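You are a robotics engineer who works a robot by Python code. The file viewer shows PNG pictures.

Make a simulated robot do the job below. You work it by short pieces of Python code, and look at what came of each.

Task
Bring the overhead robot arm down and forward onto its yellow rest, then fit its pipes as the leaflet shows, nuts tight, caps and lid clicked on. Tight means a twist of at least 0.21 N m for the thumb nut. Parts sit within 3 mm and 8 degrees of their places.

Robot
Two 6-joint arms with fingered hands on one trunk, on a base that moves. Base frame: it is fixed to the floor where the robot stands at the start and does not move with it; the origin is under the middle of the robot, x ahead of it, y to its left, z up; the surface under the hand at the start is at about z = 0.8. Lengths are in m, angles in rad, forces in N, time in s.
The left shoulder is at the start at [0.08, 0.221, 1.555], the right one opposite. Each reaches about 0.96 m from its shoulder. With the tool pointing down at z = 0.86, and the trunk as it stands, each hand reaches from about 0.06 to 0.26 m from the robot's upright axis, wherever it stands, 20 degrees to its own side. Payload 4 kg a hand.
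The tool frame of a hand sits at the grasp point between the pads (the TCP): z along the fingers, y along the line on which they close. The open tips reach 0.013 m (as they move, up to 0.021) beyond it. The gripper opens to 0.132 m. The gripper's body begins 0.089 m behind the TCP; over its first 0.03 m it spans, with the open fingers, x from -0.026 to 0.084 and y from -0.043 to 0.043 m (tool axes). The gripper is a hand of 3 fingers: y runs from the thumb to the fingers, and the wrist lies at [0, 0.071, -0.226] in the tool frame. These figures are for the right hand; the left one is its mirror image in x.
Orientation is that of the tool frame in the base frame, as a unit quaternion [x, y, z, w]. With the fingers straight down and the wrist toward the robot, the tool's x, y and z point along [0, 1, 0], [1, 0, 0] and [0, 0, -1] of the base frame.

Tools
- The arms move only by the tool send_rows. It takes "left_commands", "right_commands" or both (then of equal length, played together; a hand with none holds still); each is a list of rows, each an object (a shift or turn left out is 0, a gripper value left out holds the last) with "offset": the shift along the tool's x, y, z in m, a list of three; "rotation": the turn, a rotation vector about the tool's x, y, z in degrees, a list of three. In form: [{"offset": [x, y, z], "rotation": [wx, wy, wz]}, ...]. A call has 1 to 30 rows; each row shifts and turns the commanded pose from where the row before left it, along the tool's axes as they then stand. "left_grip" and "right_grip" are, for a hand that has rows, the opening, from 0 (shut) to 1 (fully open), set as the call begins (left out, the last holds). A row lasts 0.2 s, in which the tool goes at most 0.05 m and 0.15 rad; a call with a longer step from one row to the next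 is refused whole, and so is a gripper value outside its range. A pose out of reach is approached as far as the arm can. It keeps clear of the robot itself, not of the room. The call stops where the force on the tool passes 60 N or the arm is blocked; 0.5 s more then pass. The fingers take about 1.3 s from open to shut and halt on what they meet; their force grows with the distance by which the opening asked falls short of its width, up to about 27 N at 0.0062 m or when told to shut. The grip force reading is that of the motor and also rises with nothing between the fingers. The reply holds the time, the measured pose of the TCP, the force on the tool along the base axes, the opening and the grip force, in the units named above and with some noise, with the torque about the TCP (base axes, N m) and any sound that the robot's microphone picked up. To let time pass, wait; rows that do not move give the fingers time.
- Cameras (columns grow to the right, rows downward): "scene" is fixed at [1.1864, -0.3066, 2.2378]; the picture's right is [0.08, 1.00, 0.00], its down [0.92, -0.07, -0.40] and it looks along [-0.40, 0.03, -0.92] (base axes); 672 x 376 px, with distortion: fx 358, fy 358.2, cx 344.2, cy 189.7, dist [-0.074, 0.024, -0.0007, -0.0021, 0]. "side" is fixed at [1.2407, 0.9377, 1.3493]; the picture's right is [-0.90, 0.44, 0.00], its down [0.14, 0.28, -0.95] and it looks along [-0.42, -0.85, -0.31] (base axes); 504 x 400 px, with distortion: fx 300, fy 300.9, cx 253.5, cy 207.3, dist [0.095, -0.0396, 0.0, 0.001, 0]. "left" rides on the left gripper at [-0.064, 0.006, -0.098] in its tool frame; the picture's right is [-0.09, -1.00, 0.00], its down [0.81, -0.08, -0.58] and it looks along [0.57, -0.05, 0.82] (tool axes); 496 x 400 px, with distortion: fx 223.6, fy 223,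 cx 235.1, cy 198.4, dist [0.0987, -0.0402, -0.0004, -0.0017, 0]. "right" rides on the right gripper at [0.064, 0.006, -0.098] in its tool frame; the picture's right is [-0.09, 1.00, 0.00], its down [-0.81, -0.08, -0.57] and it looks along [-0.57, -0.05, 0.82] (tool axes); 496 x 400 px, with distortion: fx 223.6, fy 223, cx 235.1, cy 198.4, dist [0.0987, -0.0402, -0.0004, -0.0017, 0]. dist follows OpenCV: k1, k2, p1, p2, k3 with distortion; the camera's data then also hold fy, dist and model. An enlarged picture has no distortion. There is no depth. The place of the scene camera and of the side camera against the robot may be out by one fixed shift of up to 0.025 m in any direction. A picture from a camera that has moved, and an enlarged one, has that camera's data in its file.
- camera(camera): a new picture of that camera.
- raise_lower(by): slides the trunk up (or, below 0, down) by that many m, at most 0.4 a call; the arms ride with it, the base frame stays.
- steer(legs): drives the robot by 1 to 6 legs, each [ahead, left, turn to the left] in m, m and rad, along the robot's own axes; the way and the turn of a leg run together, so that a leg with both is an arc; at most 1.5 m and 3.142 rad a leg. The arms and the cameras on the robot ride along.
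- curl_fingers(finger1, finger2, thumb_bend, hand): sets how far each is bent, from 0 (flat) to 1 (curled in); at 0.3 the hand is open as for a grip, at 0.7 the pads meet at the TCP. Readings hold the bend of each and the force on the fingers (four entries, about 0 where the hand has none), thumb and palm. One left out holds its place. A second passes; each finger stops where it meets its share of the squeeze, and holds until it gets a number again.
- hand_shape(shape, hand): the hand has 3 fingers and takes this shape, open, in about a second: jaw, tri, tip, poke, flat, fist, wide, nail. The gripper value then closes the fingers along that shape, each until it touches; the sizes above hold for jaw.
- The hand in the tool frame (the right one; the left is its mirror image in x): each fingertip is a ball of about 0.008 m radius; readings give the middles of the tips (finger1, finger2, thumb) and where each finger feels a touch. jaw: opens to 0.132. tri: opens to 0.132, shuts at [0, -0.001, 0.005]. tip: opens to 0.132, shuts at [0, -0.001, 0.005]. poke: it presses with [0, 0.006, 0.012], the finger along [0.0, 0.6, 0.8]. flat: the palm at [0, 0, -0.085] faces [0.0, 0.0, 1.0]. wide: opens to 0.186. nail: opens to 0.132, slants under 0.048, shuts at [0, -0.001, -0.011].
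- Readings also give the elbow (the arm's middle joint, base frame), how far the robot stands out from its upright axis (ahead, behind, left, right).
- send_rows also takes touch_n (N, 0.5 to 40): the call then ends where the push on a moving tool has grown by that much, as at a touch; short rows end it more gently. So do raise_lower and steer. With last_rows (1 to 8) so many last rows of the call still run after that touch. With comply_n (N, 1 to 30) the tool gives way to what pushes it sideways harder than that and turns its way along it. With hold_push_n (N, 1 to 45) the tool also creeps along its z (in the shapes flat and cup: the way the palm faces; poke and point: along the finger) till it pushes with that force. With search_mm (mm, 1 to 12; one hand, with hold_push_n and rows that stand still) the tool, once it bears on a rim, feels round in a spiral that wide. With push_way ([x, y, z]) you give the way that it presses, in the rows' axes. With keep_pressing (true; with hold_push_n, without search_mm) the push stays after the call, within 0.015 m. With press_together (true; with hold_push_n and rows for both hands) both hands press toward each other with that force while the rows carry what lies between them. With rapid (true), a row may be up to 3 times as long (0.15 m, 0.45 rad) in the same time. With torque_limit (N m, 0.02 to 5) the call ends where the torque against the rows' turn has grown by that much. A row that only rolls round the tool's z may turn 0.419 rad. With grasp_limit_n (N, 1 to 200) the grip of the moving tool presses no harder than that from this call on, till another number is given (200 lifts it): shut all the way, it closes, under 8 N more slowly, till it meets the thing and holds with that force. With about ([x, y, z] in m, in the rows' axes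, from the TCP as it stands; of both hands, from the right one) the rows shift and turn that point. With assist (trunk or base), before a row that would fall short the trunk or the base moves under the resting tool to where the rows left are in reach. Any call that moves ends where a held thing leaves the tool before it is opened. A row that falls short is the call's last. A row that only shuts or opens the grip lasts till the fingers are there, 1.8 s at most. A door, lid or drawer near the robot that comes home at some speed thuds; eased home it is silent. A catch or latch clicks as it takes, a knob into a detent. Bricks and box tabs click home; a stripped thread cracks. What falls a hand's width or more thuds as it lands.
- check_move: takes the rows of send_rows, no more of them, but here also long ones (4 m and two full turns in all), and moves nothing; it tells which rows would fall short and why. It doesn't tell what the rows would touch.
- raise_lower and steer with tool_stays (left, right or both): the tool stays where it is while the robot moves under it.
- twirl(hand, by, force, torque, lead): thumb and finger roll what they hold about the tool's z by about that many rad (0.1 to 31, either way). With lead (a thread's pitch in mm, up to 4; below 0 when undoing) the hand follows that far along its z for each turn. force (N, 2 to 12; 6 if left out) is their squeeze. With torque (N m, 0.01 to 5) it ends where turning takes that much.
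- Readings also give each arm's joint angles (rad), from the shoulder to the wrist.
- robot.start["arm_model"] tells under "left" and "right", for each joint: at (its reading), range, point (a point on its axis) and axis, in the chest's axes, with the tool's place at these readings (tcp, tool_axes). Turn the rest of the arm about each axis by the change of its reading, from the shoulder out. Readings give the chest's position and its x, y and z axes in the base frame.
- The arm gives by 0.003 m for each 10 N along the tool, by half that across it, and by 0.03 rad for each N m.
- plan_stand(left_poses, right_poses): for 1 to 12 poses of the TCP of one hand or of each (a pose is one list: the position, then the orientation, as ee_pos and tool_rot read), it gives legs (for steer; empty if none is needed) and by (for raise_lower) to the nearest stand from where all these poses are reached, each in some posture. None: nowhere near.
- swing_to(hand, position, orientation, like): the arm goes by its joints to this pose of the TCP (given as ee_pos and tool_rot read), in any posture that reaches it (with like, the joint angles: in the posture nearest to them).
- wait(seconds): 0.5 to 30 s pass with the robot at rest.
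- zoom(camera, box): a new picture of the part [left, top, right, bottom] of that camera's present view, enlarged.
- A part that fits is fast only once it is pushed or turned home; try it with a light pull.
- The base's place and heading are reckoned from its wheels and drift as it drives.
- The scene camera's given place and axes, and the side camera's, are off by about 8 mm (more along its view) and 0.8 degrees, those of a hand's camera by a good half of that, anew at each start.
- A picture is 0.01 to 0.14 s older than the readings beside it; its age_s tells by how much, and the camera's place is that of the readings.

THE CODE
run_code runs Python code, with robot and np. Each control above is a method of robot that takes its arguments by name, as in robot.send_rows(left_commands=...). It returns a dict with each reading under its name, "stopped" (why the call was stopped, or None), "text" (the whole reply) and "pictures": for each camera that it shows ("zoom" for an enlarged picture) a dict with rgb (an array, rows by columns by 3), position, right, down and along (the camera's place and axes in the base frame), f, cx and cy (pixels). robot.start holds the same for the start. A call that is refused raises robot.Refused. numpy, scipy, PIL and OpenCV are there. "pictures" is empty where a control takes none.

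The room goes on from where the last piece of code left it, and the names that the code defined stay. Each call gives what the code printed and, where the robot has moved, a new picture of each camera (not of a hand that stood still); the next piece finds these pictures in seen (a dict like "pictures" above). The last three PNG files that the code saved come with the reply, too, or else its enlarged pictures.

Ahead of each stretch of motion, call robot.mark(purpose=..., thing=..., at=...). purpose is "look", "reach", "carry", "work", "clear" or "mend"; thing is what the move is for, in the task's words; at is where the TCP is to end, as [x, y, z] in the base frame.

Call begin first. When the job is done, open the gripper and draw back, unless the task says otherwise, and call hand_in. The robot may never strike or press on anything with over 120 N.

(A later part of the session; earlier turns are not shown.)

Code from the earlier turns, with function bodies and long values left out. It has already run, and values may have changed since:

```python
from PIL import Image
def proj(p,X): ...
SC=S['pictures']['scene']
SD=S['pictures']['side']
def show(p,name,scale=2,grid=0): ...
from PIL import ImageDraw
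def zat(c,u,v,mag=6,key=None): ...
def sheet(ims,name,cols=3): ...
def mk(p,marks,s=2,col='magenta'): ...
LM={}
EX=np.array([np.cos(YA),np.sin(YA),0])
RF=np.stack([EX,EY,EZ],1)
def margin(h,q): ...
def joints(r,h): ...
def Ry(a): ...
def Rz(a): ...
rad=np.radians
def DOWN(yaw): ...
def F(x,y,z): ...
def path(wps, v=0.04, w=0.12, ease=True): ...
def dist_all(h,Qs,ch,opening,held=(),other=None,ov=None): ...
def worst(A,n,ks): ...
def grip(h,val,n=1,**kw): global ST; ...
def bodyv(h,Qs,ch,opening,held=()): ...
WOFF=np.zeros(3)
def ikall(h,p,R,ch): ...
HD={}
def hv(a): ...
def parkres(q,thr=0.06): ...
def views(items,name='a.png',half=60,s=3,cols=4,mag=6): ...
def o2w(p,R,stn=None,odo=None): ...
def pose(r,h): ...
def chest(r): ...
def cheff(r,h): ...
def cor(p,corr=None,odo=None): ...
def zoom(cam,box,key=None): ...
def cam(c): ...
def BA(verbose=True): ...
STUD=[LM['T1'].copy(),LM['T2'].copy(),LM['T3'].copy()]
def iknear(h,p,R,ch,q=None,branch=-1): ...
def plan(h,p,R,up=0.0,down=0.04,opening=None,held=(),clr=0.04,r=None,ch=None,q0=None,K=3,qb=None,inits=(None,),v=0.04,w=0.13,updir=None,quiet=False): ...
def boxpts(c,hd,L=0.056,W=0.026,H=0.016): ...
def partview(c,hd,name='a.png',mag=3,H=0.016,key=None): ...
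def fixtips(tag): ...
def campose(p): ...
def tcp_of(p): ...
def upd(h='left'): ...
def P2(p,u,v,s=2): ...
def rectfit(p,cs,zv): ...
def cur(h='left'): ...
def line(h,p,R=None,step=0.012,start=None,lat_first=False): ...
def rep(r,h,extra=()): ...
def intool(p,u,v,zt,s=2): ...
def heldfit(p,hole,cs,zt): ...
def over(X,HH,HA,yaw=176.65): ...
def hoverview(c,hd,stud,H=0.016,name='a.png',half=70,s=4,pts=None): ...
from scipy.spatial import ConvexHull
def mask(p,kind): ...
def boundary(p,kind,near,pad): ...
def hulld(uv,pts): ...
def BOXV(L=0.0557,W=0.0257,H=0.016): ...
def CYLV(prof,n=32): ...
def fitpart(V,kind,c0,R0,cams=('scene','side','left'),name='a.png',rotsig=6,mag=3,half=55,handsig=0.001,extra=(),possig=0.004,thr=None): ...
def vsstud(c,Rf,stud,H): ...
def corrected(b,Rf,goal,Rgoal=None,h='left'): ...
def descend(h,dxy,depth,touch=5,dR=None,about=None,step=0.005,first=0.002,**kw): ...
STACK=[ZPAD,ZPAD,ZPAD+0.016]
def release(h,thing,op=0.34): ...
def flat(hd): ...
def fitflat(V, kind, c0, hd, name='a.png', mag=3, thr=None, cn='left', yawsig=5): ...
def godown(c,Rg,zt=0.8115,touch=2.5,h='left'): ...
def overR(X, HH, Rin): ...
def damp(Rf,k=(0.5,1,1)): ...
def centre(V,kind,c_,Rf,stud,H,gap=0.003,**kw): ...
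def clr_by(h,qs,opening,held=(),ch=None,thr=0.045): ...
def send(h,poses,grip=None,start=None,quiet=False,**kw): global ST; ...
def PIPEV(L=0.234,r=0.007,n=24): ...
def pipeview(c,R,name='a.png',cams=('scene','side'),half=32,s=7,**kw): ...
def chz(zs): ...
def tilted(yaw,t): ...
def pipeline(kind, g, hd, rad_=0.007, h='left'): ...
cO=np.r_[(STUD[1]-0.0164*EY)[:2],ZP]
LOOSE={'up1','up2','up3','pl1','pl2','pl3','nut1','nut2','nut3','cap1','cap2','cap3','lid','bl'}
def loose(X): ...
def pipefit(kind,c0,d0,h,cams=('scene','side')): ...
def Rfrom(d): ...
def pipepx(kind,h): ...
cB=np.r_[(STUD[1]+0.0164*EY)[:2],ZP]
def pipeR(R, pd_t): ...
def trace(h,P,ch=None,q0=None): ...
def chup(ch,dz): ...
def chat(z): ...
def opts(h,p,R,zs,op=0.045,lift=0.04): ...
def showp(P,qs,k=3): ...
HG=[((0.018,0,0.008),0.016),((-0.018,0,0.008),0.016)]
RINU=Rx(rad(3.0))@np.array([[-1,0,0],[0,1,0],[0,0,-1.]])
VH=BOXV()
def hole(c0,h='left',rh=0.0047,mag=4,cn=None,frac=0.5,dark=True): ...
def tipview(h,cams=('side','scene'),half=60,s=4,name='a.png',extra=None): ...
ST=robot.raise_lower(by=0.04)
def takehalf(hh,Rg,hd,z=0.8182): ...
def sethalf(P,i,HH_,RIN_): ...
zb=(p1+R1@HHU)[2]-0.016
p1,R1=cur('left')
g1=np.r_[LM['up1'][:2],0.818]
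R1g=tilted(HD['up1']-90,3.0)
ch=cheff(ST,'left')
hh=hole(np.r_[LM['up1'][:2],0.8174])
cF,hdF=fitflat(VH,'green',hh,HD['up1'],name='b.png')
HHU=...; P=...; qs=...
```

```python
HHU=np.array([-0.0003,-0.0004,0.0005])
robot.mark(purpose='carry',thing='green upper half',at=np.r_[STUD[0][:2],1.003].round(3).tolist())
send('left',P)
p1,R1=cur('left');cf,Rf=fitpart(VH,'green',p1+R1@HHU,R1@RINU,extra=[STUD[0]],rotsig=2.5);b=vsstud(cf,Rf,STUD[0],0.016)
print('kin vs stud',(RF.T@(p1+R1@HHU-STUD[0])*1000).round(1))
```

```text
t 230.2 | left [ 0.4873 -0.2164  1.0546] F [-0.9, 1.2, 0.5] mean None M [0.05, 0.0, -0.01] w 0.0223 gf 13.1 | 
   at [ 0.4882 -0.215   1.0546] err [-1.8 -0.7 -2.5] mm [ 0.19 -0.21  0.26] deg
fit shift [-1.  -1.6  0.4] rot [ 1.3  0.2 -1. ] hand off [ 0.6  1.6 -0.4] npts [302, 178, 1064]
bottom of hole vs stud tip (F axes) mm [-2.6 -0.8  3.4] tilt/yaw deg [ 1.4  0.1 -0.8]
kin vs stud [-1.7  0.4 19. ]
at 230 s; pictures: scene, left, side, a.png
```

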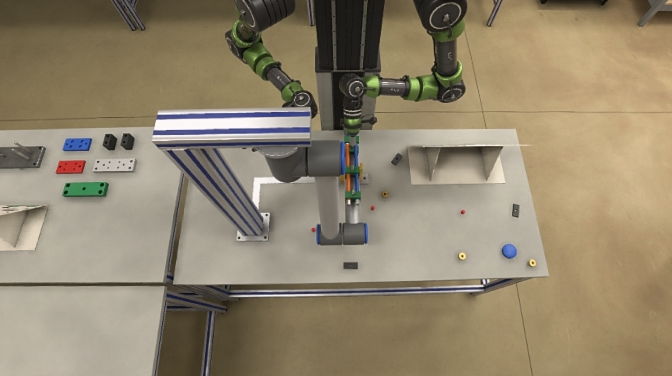

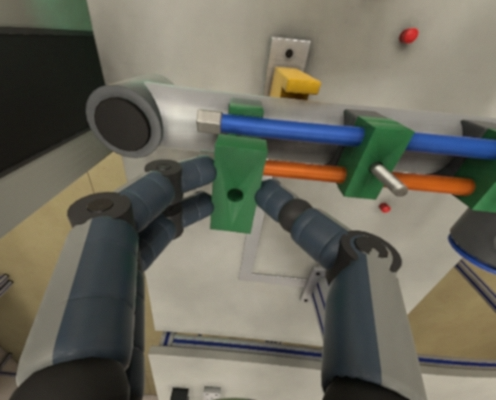

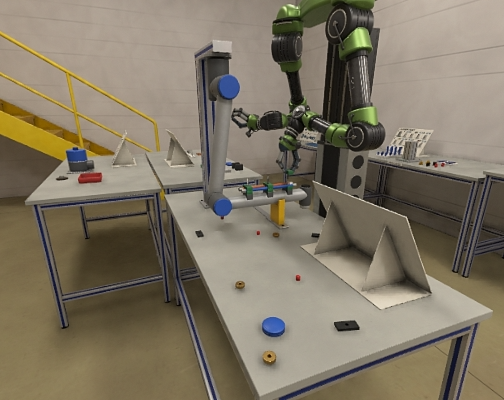

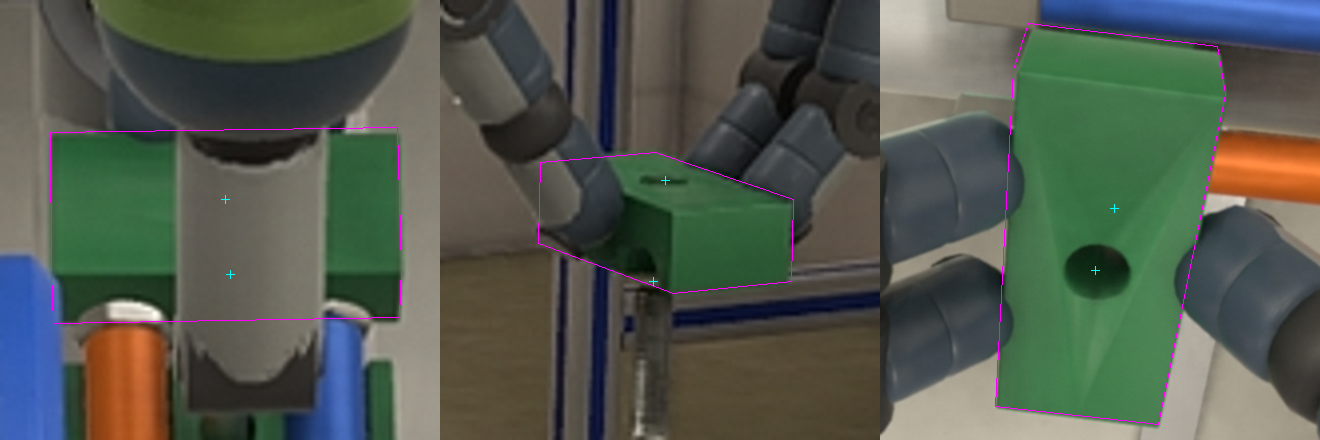

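```python
cf,Rf,b=centre(VH,'green',cf,Rf,STUD[0],0.016,gap=0.002);e=b-STUD[0]
if np.linalg.norm(e[:2])<0.0015:
    descend('left',-e*0.8,e[2]+0.0445,touch=5,first=0.0012,step=0.004)
    p1,R1=cur('left');zb=(p1+R1@HHU)[2]-0.016;print('half bottom z',zb,ST['left_finger forces'],ST['left_touch'])
    views([('side',np.r_[STUD[0][:2],0.995]),('scene',np.r_[STUD[0][:2],0.995])],half=50,s=4,name='b.png')
```

```text
t 231.0 | left [ 0.49   -0.2157  1.0519] F [0.5, 0.2, 0.1] mean None M [0.02, -0.01, 0.0] w 0.0223 gf 12.8 | 
   at [ 0.4902 -0.2148  1.0525] err [-0.5 -0.8 -0.7] mm [-0.04 -0.37 -0.01] deg
fit shift [ 0.2 -0.1 -1.4] rot [ 0.5 -0.1 -0.4] hand off [-0.1 -0.2 -0.4] npts [321, 180, 1040]
bottom of hole vs stud tip (F axes) mm [0.3 0.1 0.6] tilt/yaw deg [ 0.5 -0.1 -0.4]
t 234.1 | left [ 0.4902 -0.2145  1.0071] F [-1.3, 0.1, 0.7] mean None M [-0.01, 0.04, 0.0] w 0.0221 gf 13.3 | 
   at [ 0.4912 -0.2131  1.0068] err [ 1.2  1.8 -0.5] mm [0.14 0.07 0.  ] deg
   went down 45.7 mm
half bottom z 0.9902962934633126 [6.8, 6.5, 0.0, 0.1, 12.2, 0.0] [[-0.011, 0.0116, 0.0052], [0.0127, 0.0129, 0.0046], [-0.0006, -0.013, 0.0046]]
at 234 s; pictures: scene, left, side, a.png, b.png
```

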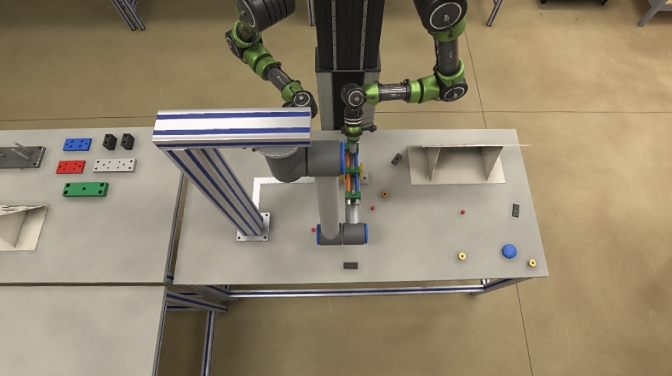

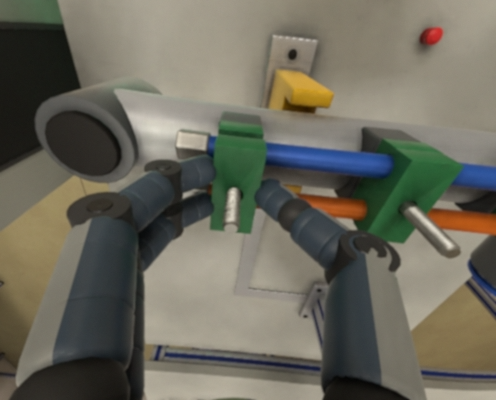

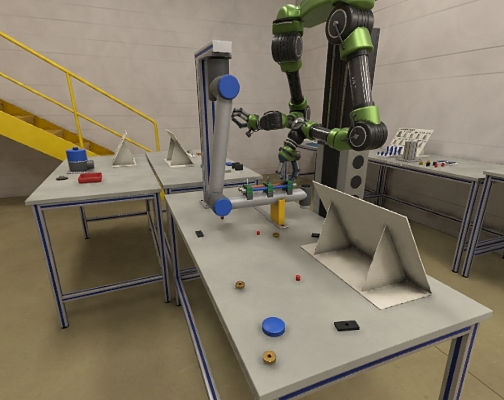

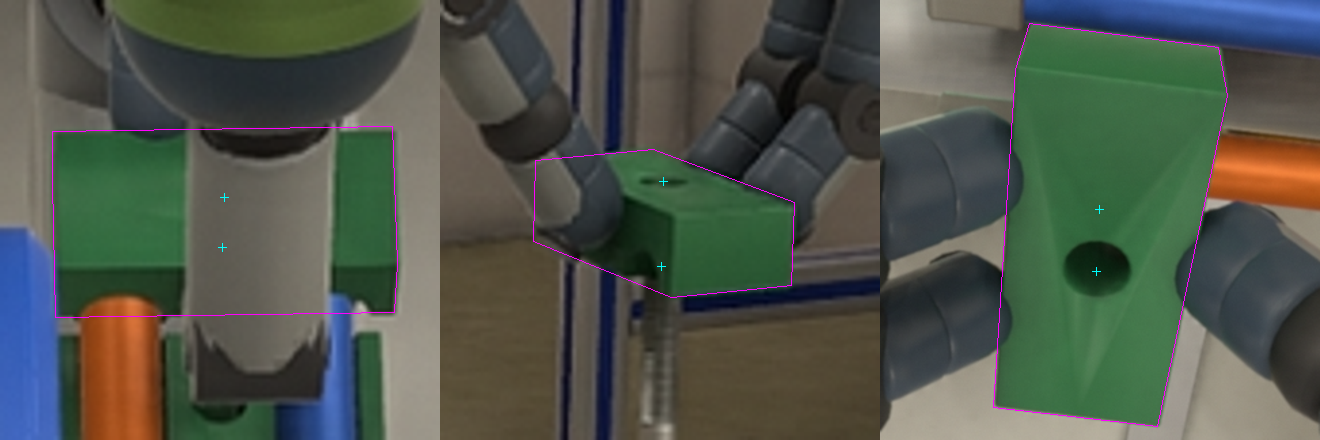

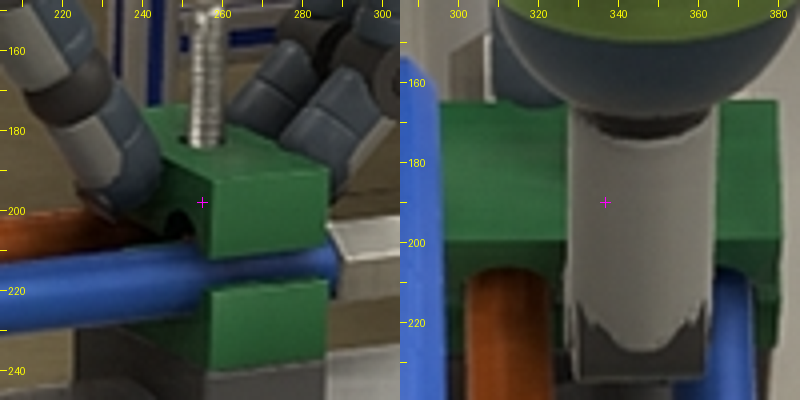

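```python
robot.mark(purpose='clear',thing='green upper half',at=(cur('left')[0]+[0,0,0.04]).round(3).tolist())
grip('left',0.034/0.132,n=2)
STACK[0]=1.001
views([('side',np.r_[STUD[i][:2],0.99]) for i in range(3)],half=50,s=4)
chN=cheff(ST,'left');zN=ST['chest position'][2];chR=cheff(ST,'right')
def chath(h,z): return chup(chN if h=='left' else chR,z-zN)
def scan(h,p,yaws,zs,op=0.045,tilt=0,thr=0.012,lift=0.03):
    for yw in yaws:
        out=[]
        for z in zs:
            ch=chath(h,z);R=tilted(yw,tilt)
            for q in ikall(h,p,R,ch):
                if q[4]>0:continue
                m=margin(h,q);m[2]=min(q[2]-0.25,m[2])
                A,n,ks,_,_=dist_all(h,q[None],ch,op);fi=[i for i,x in enumerate(n) if x=='finger']
                for k in('table','loose','stud','stack','pipes'):A[:,fi,ks.index(k)]=1
                w=worst(A,n,ks)
                if m.min()>0.02 and w[0]>-0.02:out.append(f"z{z} m{m.min():.2f}/{m.argmin()} j7 {q[5]:.1f} {w[0]*1000:.0f}mm {w[2]}-{w[3]}")
        if out:print(h,yw,' | '.join(out))
for h in('left','right'):scan(h,np.r_[LM['pl2'][:2],0.80],range(-180,180,15),(1.58,1.5,1.42,1.34))
```

```text
t 235.2 | left [ 0.4905 -0.2144  1.0069] F [-0.2, -0.2, -0.9] mean [-0.31, 0.21, 0.16] M [-0.02, 0.0, -0.02] w 0.0333 gf 0.1 ('finger forces', [0.0, 0.0, 0.1, 0.0, 0.0, 0.0]) ('fingertips', [[-0.0121, 0.0251, 0.006], [0.0119, 0.0247, 0.0049], [0.0, -0.0255, 0.0039]]) | 
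left 30 z1.34 m0.05/4 j7 1.0 10mm palm-ovel
left 45 z1.42 m0.25/2 j7 1.0 12mm palm-ovel | z1.34 m0.15/4 j7 1.2 12mm palm-ovel
left 60 z1.42 m0.46/2 j7 1.3 16mm palm-ovel | z1.34 m0.27/4 j7 1.5 16mm palm-ovel
left 75 z1.42 m0.61/4 j7 1.5 18mm hand-ovel | z1.34 m0.41/4 j7 1.7 18mm fore-ovel
left 90 z1.5 m0.11/2 j7 1.4 14mm hand-ovel | z1.42 m0.73/2 j7 1.8 14mm hand-ovel | z1.34 m0.55/4 j7 1.9 14mm hand-ovel
left 105 z1.5 m0.36/2 j7 1.8 9mm hand-ovel | z1.42 m0.82/2 j7 2.0 9mm hand-ovel | z1.34 m0.68/4 j7 2.2 9mm hand-ovel
left 120 z1.5 m0.48/2 j7 2.1 5mm hand-ovel | z1.42 m0.69/5 j7 2.3 5mm hand-ovel | z1.34 m0.57/5 j7 2.4 4mm fore-ovel
left 135 z1.5 m0.50/5 j7 2.5 -0mm hand-ovel | z1.42 m0.35/5 j7 2.7 -0mm hand-ovel | z1.34 m0.27/5 j7 2.7 -0mm hand-ovel
left 165 z1.5 m0.26/5 j7 -2.7 -8mm hand-ovel | z1.42 m0.16/5 j7 -2.8 -8mm hand-ovel | z1.34 m0.11/5 j7 -2.9 -8mm hand-ovel
right 120 z1.42 m0.60/4 j7 -1.5 -19mm cam-ovel | z1.34 m0.39/4 j7 -1.7 -19mm cam-ovel
right 135 z1.5 m0.13/2 j7 -1.4 -10mm cam-ovel | z1.42 m0.73/2 j7 -1.7 -10mm cam-ovel | z1.34 m0.54/4 j7 -1.9 -10mm cam-ovel
right 150 z1.5 m0.37/2 j7 -1.8 -10mm fore-ovup | z1.42 m0.82/2 j7 -2.0 -9mm fore-ovup | z1.34 m0.67/4 j7 -2.1 -13mm fore-stack
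right 165 z1.42 m0.71/5 j7 -2.3 -16mm fore-ovup | z1.34 m0.59/5 j7 -2.4 -14mm fore-ovup
at 235 s; pictures: scene, left, side, a.png
```

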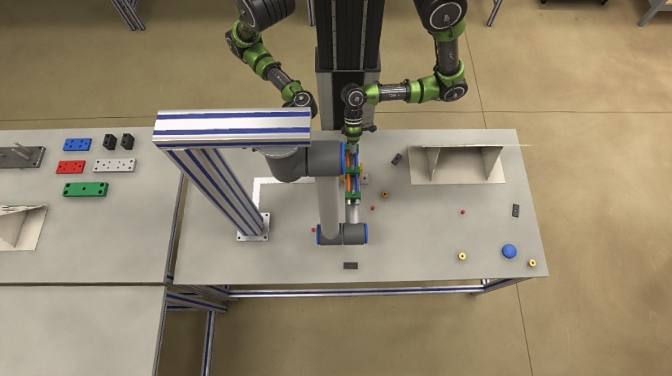

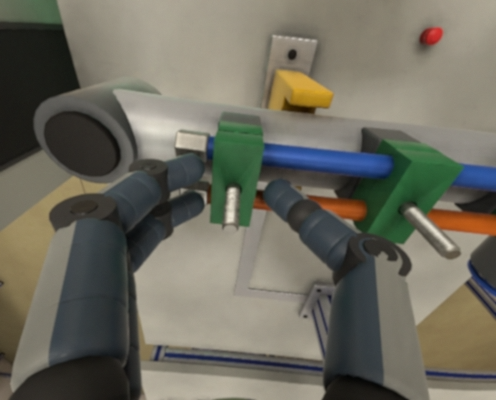

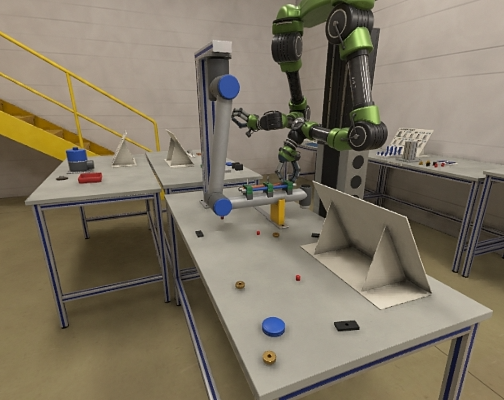

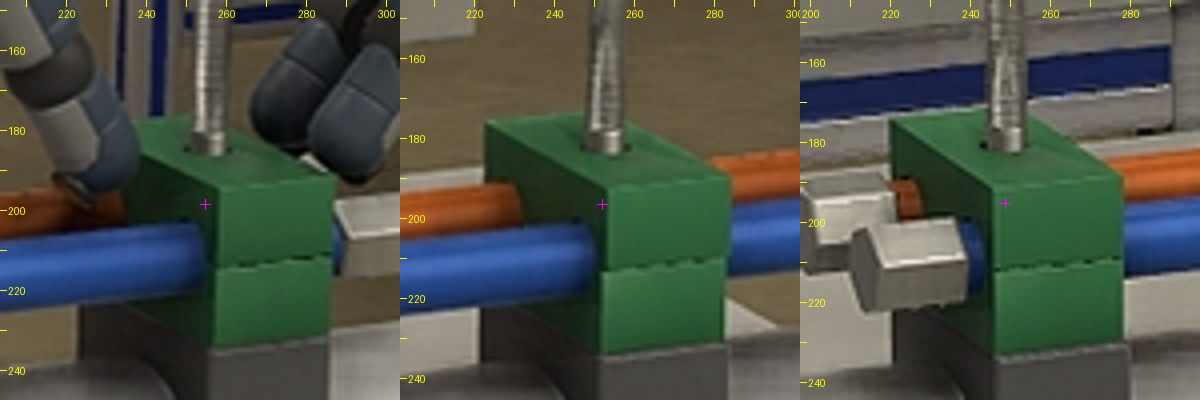

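```python
X,r,n,x,R=bodyv('left',joints(ST,'left')[None],cheff(ST,'left'),ST['left_width'])
C=cor(SD);p=zat('side',*proj(C,x[0]+[0,0,0.12])[0],4);c=cor(p);s=2
im=Image.fromarray(p['rgb']).resize((p['rgb'].shape[1]*s,p['rgb'].shape[0]*s),Image.BICUBIC);d=ImageDraw.Draw(im)
for a,rr,nn in zip(X[0],r,n):
    if nn in('hand','palm','wrist','cam'):
        q=(proj(c,a)[0]+.5)*s;R_=rr*c['f']/((a-c['position'])@c['along'])*s;d.ellipse([q[0]-R_,q[1]-R_,q[0]+R_,q[1]+R_],outline='magenta')
im.save('a.png')
p=zat('side',*proj(C,[0.86,-0.22,0.9])[0],5);show(p,'b.png',2)
p=zat('scene',*proj(cor(SC),[0.86,-0.25,0.9])[0],5);show(p,'c.png',2)
```

```text
at 235 s; pictures: a.png, b.png, c.png
```

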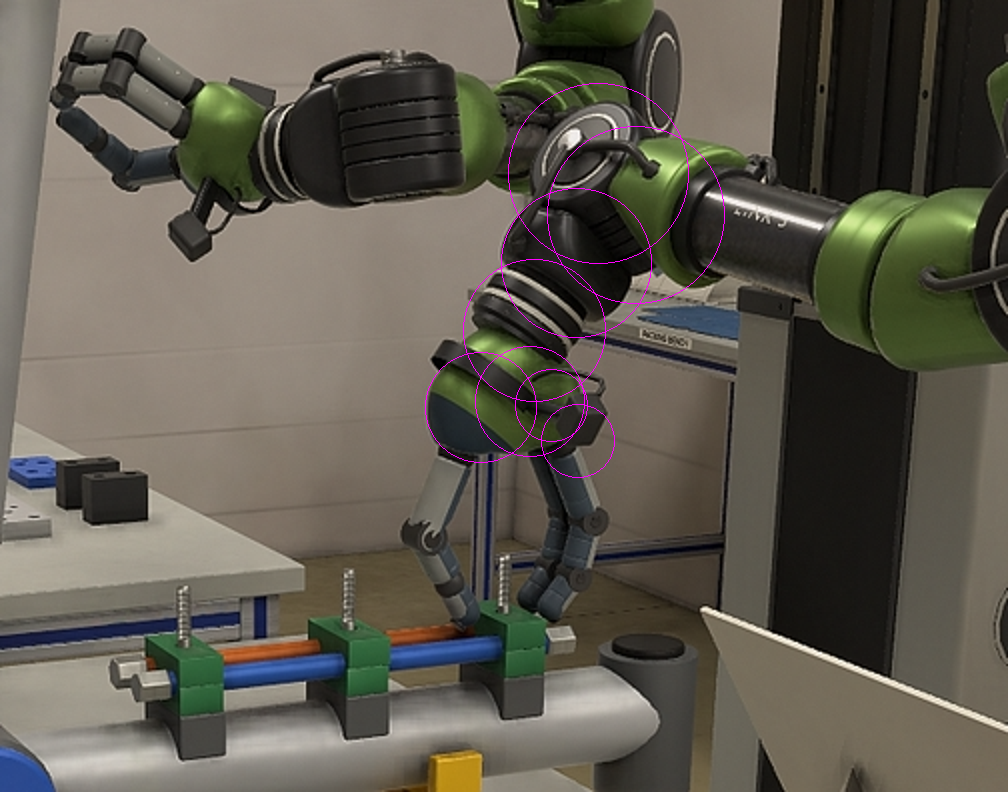

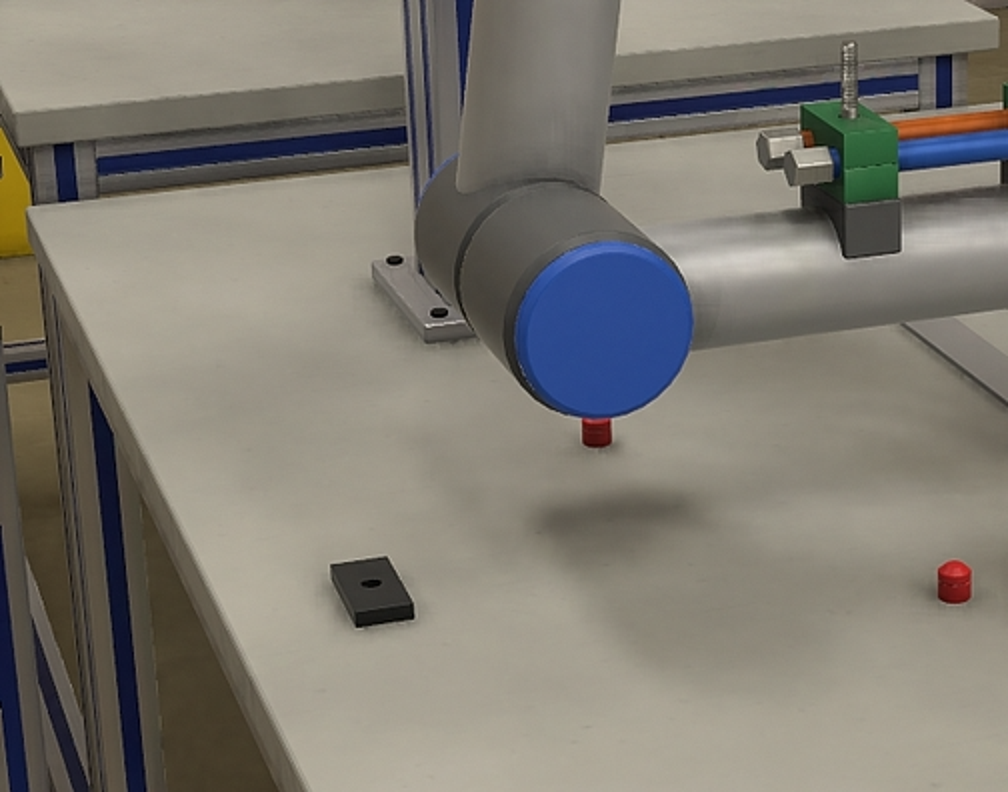

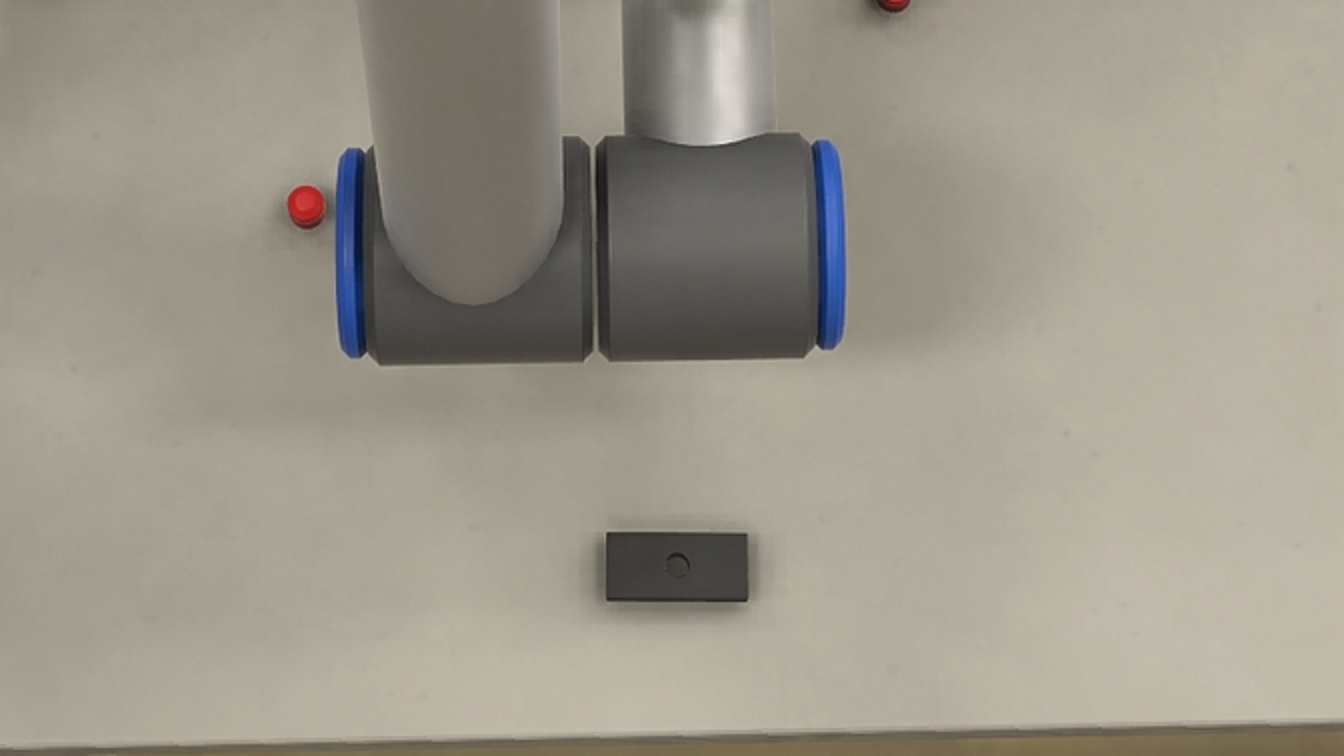

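```python
Rl=RF@Ry(rad(29));cL=F(0.462,0.283,0.932)+WOFF
E=[cL+Rl@np.array([0,-0.212,t]) for t in np.linspace(-0.152,0.152,9)]
VP=BOXV(H=0.008);ims=[]
for cn,C in(('scene',SC),('side',SD)):
    p=zat(cn,*proj(cor(C),[0.47,0.03,0.92])[0],4 if cn=='side' else 5);c=cor(p)
    im=mk(p,proj(c,E),s=2);d=ImageDraw.Draw(im);uv=(proj(c,LM['pl1']+VP@flat(HD['pl1']).T)+.5)*2-.5;hl=[tuple(uv[i]) for i in ConvexHull(uv).vertices];d.line(hl+hl[:1],fill='cyan');im.save({'scene':'a.png','side':'b.png'}[cn])
print(LM['pl1'],RF.T@(LM['pl1']-E[4]))
```

```text
[ 0.4602 -0.0046  0.8094] [-0.0023 -0.0487 -0.1226]
at 235 s; pictures: a.png, b.png
```

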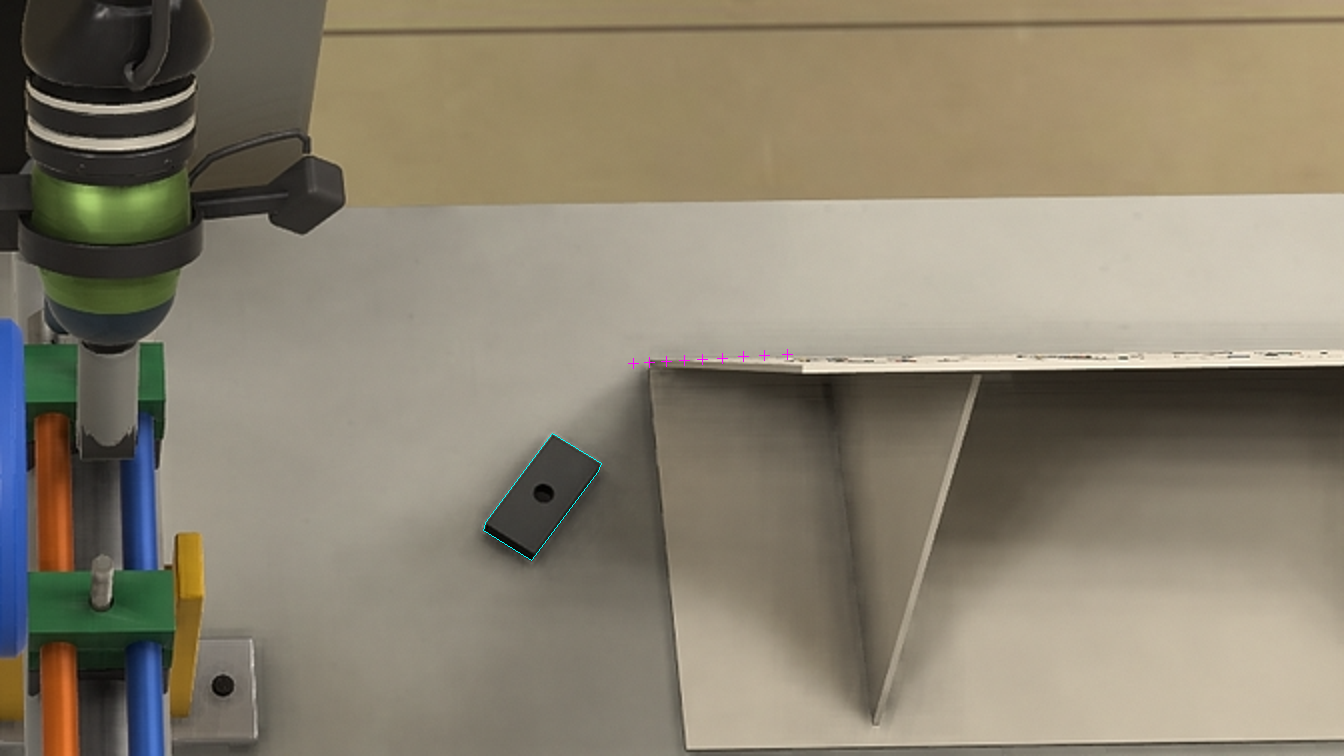

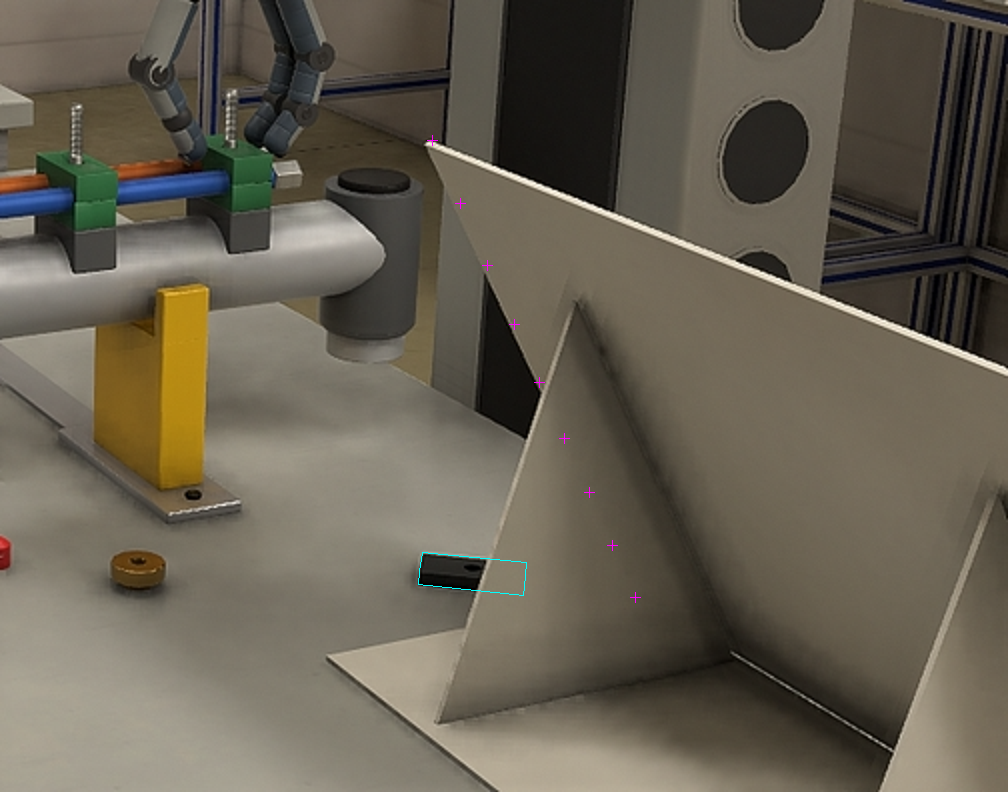

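```python
gp1=np.r_[LM['pl1'][:2],0.7995]-0.005*hv(HD['pl1']);Rp1=DOWN(HD['pl1']+90)
robot.mark(purpose='reach',thing='black plate',at=gp1.round(3).tolist())
p1,R1=cur('left')
send('left',path([(p1,R1),(p1+[0,0.004,0.028],R1),(p1+[0.0,0.04,0.05],Rz(rad(6))@DOWN(176.65))],v=0.03),start=(p1,R1))
ST=robot.hand_shape(shape='nail',hand='left');rep(ST,'left',('fingertips','bend'))
ch=cheff(ST,'left');print([q.round(2) for q in ikall('left',gp1,Rp1,ch)])
P,qs=plan('left',gp1+[0,0,0.018],Rp1,up=0.0,down=0.02,opening=0.06,clr=0.035,qb=np.array([-0.6,-0.8,1.7,-0.8,-1.3,-1.0]),v=0.035,w=0.12,K=3)
print(clr_by('left',qs,0.06));showp(P,qs,1)
```

```text
t 236.6 | left [ 0.4908 -0.1757  1.0569] F [0.1, 0.2, 0.1] mean None M [-0.01, 0.02, 0.03] w 0.0336 gf 0.1 | 
   at [ 0.4926 -0.1753  1.0578] err [ 1.1 -2.3  1.2] mm [-0.24  0.2  -0.16] deg
t 237.5 | left [ 0.4909 -0.1758  1.0568] F [0.4, 0.3, -1.2] mean None M [0.01, 0.0, 0.01] w 0.1314 gf 0.0 ('fingertips', [[-0.0117, 0.0732, 0.0056], [0.0117, 0.0729, 0.005], [0.0002, -0.0738, 0.005]]) ('bend', [0.3, 0.31, 0.29]) | 
[array([-1.31, -0.63,  1.58,  2.61,  1.44,  2.44]), array([-1.31, -0.63,  1.58, -0.53, -1.44, -0.7 ]), array([ 1.83, -0.86,  1.58, -1.96,  0.58, -1.9 ]), array([ 1.83, -0.86,  1.58,  1.18, -0.58,  1.24])]
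rows 10 len 0.278 free (0.008, 40, 'palm', 'leaflet') all (0.003, 9, 'finger', 'table') margin [0.44 0.44 0.24 2.17 0.3  1.32] |j6|min 1.48 qend [-1.31 -0.66  1.65 -0.53 -1.48 -0.73] zmax 1.044
{'table': (0.003, 9, 'finger'), 'leaflet': (0.007, 8, 'palm'), 'stud': (0.042, 0, 'finger'), 'stack': (0.036, 1, 'finger'), 'loose': (0.017, 9, 'finger'), 'pipes': (0.035, 1, 'finger')}
   [ 0.488 -0.163  1.044] [-1.42 -0.58  2.33 -0.69 -1.71 -1.68] tilt 1 yaw -175
   [ 0.484 -0.14   1.02 ] [-1.42 -0.63  2.28 -0.68 -1.7  -1.56] tilt 1 yaw -169
   [ 0.481 -0.118  0.995] [-1.41 -0.66  2.22 -0.66 -1.69 -1.44] tilt 2 yaw -164
   [ 0.479 -0.099  0.967] [-1.39 -0.68  2.15 -0.64 -1.67 -1.31] tilt 2 yaw -158
   [ 0.477 -0.08   0.94 ] [-1.38 -0.7   2.08 -0.62 -1.65 -1.19] tilt 2 yaw -152
   [ 0.474 -0.06   0.914] [-1.36 -0.71  2.   -0.6  -1.62 -1.07] tilt 1 yaw -146
   [ 0.471 -0.04   0.887] [-1.35 -0.71  1.91 -0.58 -1.59 -0.95] tilt 1 yaw -141
   [ 0.467 -0.022  0.859] [-1.33 -0.71  1.81 -0.55 -1.55 -0.84] tilt 0 yaw -135
   [ 0.464 -0.007  0.831] [-1.31 -0.69  1.71 -0.53 -1.51 -0.74] tilt 0 yaw -131
   [ 0.464 -0.008  0.818] [-1.31 -0.66  1.65 -0.53 -1.48 -0.73] tilt 0 yaw -131
   [ 0.464 -0.008  0.818] [-1.31 -0.66  1.65 -0.53 -1.48 -0.73] tilt 0 yaw -131
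at 238 s; pictures: scene, left, side
```

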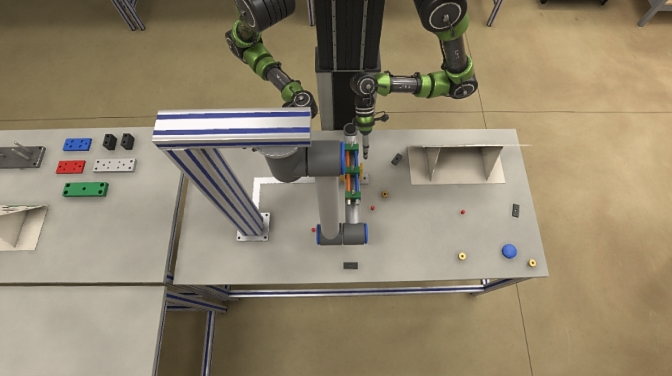

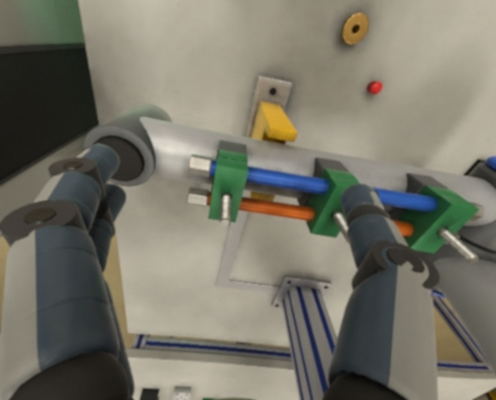

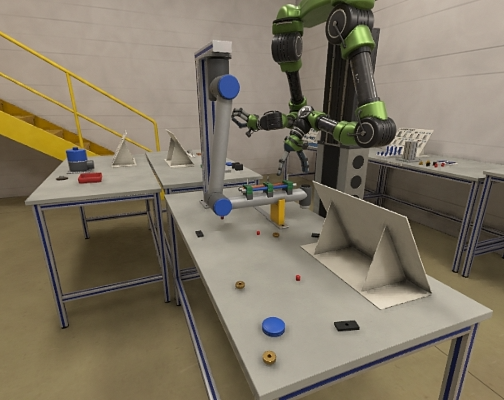

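```python
P,qs=plan('left',gp1+[0,-0.002,0.017],Rp1,up=0.0,down=0.015,opening=0.06,clr=0.035,qb=qs[-1],v=0.033,w=0.12,K=3,quiet=True)
send('left',P,grip=0.039/0.132)
print(ST['left_fingertips'])
HIM=[];hh=hole(LM['pl1'],rh=0.0045);print(hh-LM['pl1'])
cF,hdF=fitflat(VP,'dark',hh,HD['pl1'],name='b.png',thr=95);print(cF,hdF)
sheet(HIM,'a.png',4)
show(zat('scene',*proj(cor(SC),[0.47,0.03,0.9])[0],6),'c.png',1.5)
```

```text
t 240.2 | left [ 0.4622 -0.0089  0.8153] F [-0.3, 0.3, -0.3] mean None M [0.01, 0.0, 0.02] w 0.0384 gf 0.0 | 
   at [ 0.4616 -0.0092  0.8158] err [-2.4  0.7 -0.7] mm [-0.05  0.05  0.26] deg
[[-0.0117, 0.0281, -0.0106], [0.0121, 0.0277, -0.0113], [-0.0006, -0.028, -0.0119]]
[-0.0022 -0.0007  0.    ]
flat fit shift [0.5 3.6] yaw 1.0 inliers 72 of 1131
[ 0.4585 -0.0017  0.8094] 140.50006898367545
at 240 s; pictures: scene, left, side, b.png, a.png, c.png
```

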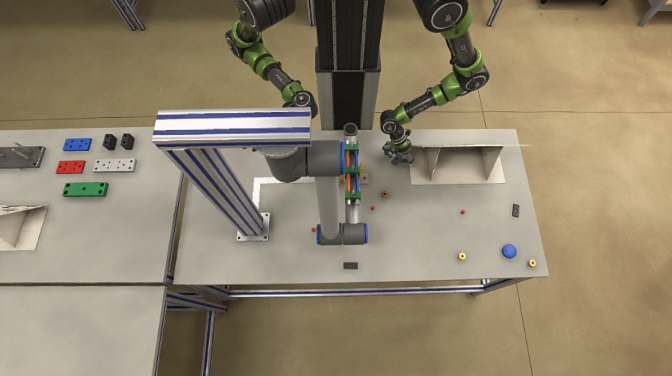

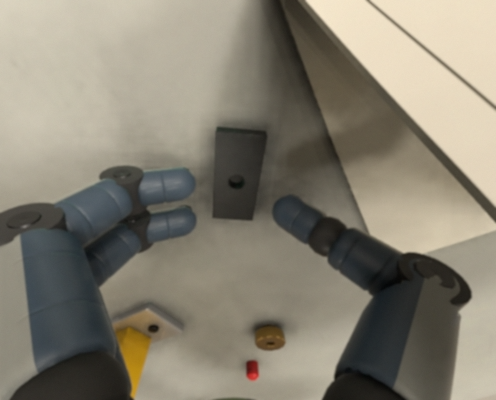

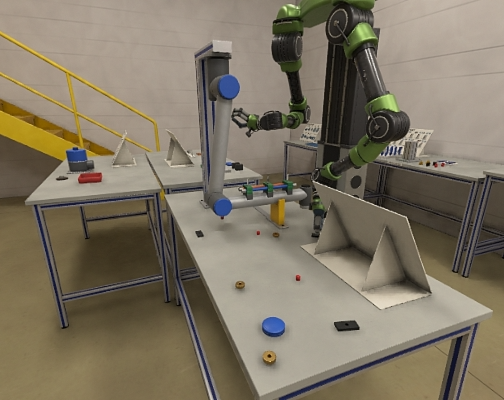

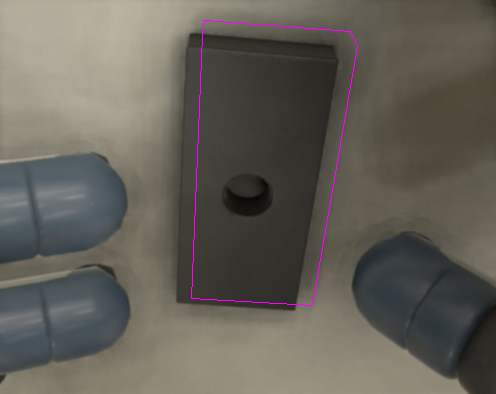

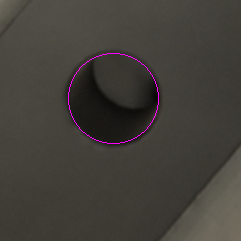

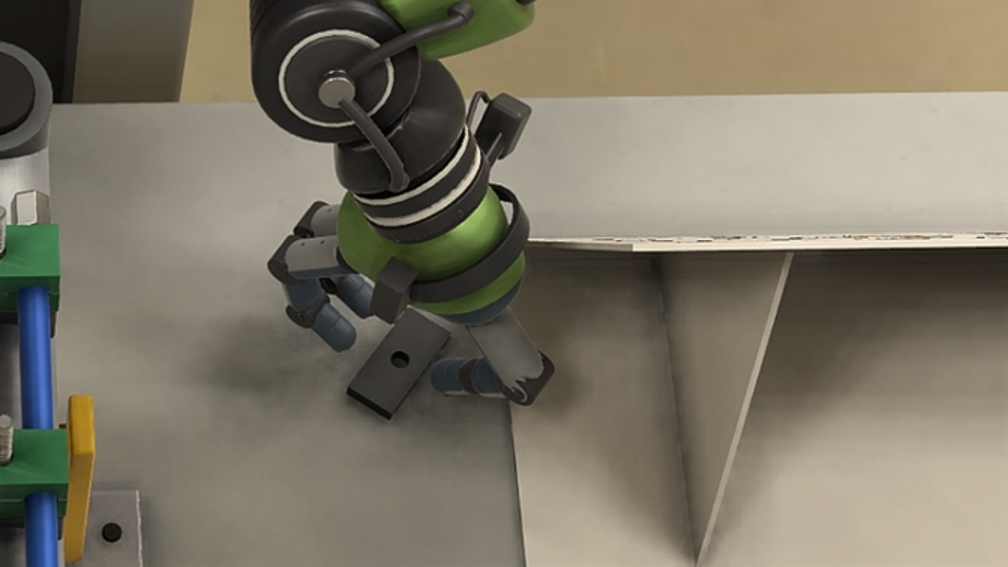

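```python
gpt=hh-0.004*hv(HD['pl1']);Rg=DOWN(229.9)
godown(gpt,Rg,zt=0.7965,touch=2.5)
p1,R1=cur('left');HIM.clear();h2=hole(hh,rh=0.0045);e=R1.T@(h2-p1);print('hole in tool',e)
if p1[2]<0.802 and abs(e[1])<0.003:
    grip('left',0,n=2,grasp_limit_n=7,hold_push_n=3);print(ST['left_touch'])
    p1,R1=cur('left');h2=hole(h2,rh=0.0045);print('hole in tool',R1.T@(h2-p1),p1)
show(zoom('left',[150,110,330,270]),'a.png',2)
```

```text
t 242.3 | left [ 0.4603 -0.008   0.799 ] F [0.1, 0.0, 1.5] mean None M [0.03, 0.0, 0.04] w 0.0385 gf 0.1 | stopped in row 7 (left hand): the force on the tool changed by as much as was asked; the commanded pose now lies on the row's line, as far along as the tool got
   at [ 0.4627 -0.0081  0.7977] err [ 1.7 -0.2  1.2] mm [ 0.02 -0.03 -0.28] deg
hole in tool [-0.0052 -0.0004 -0.0117]
t 244.3 | left [ 0.4612 -0.0076  0.7983] F [0.2, 0.0, 3.2] mean [-0.16, 0.01, 2.41] M [0.01, -0.02, 0.0] w 0.0227 gf 7.0 ('finger forces', [2.9, 3.2, 0.0, 0.1, 6.0, 0.0]) ('fingertips', [[-0.0118, 0.0193, -0.0108], [0.0123, 0.0191, -0.0114], [-0.0001, -0.0192, -0.0129]]) | 
[[-0.0124, 0.0135, -0.0097], [0.0121, 0.0133, -0.0097], [-0.0006, -0.0134, -0.0094]]
hole in tool [-0.0052  0.     -0.0122] [ 0.4628 -0.0081  0.7972]
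at 244 s; pictures: scene, left, side, a.png
```

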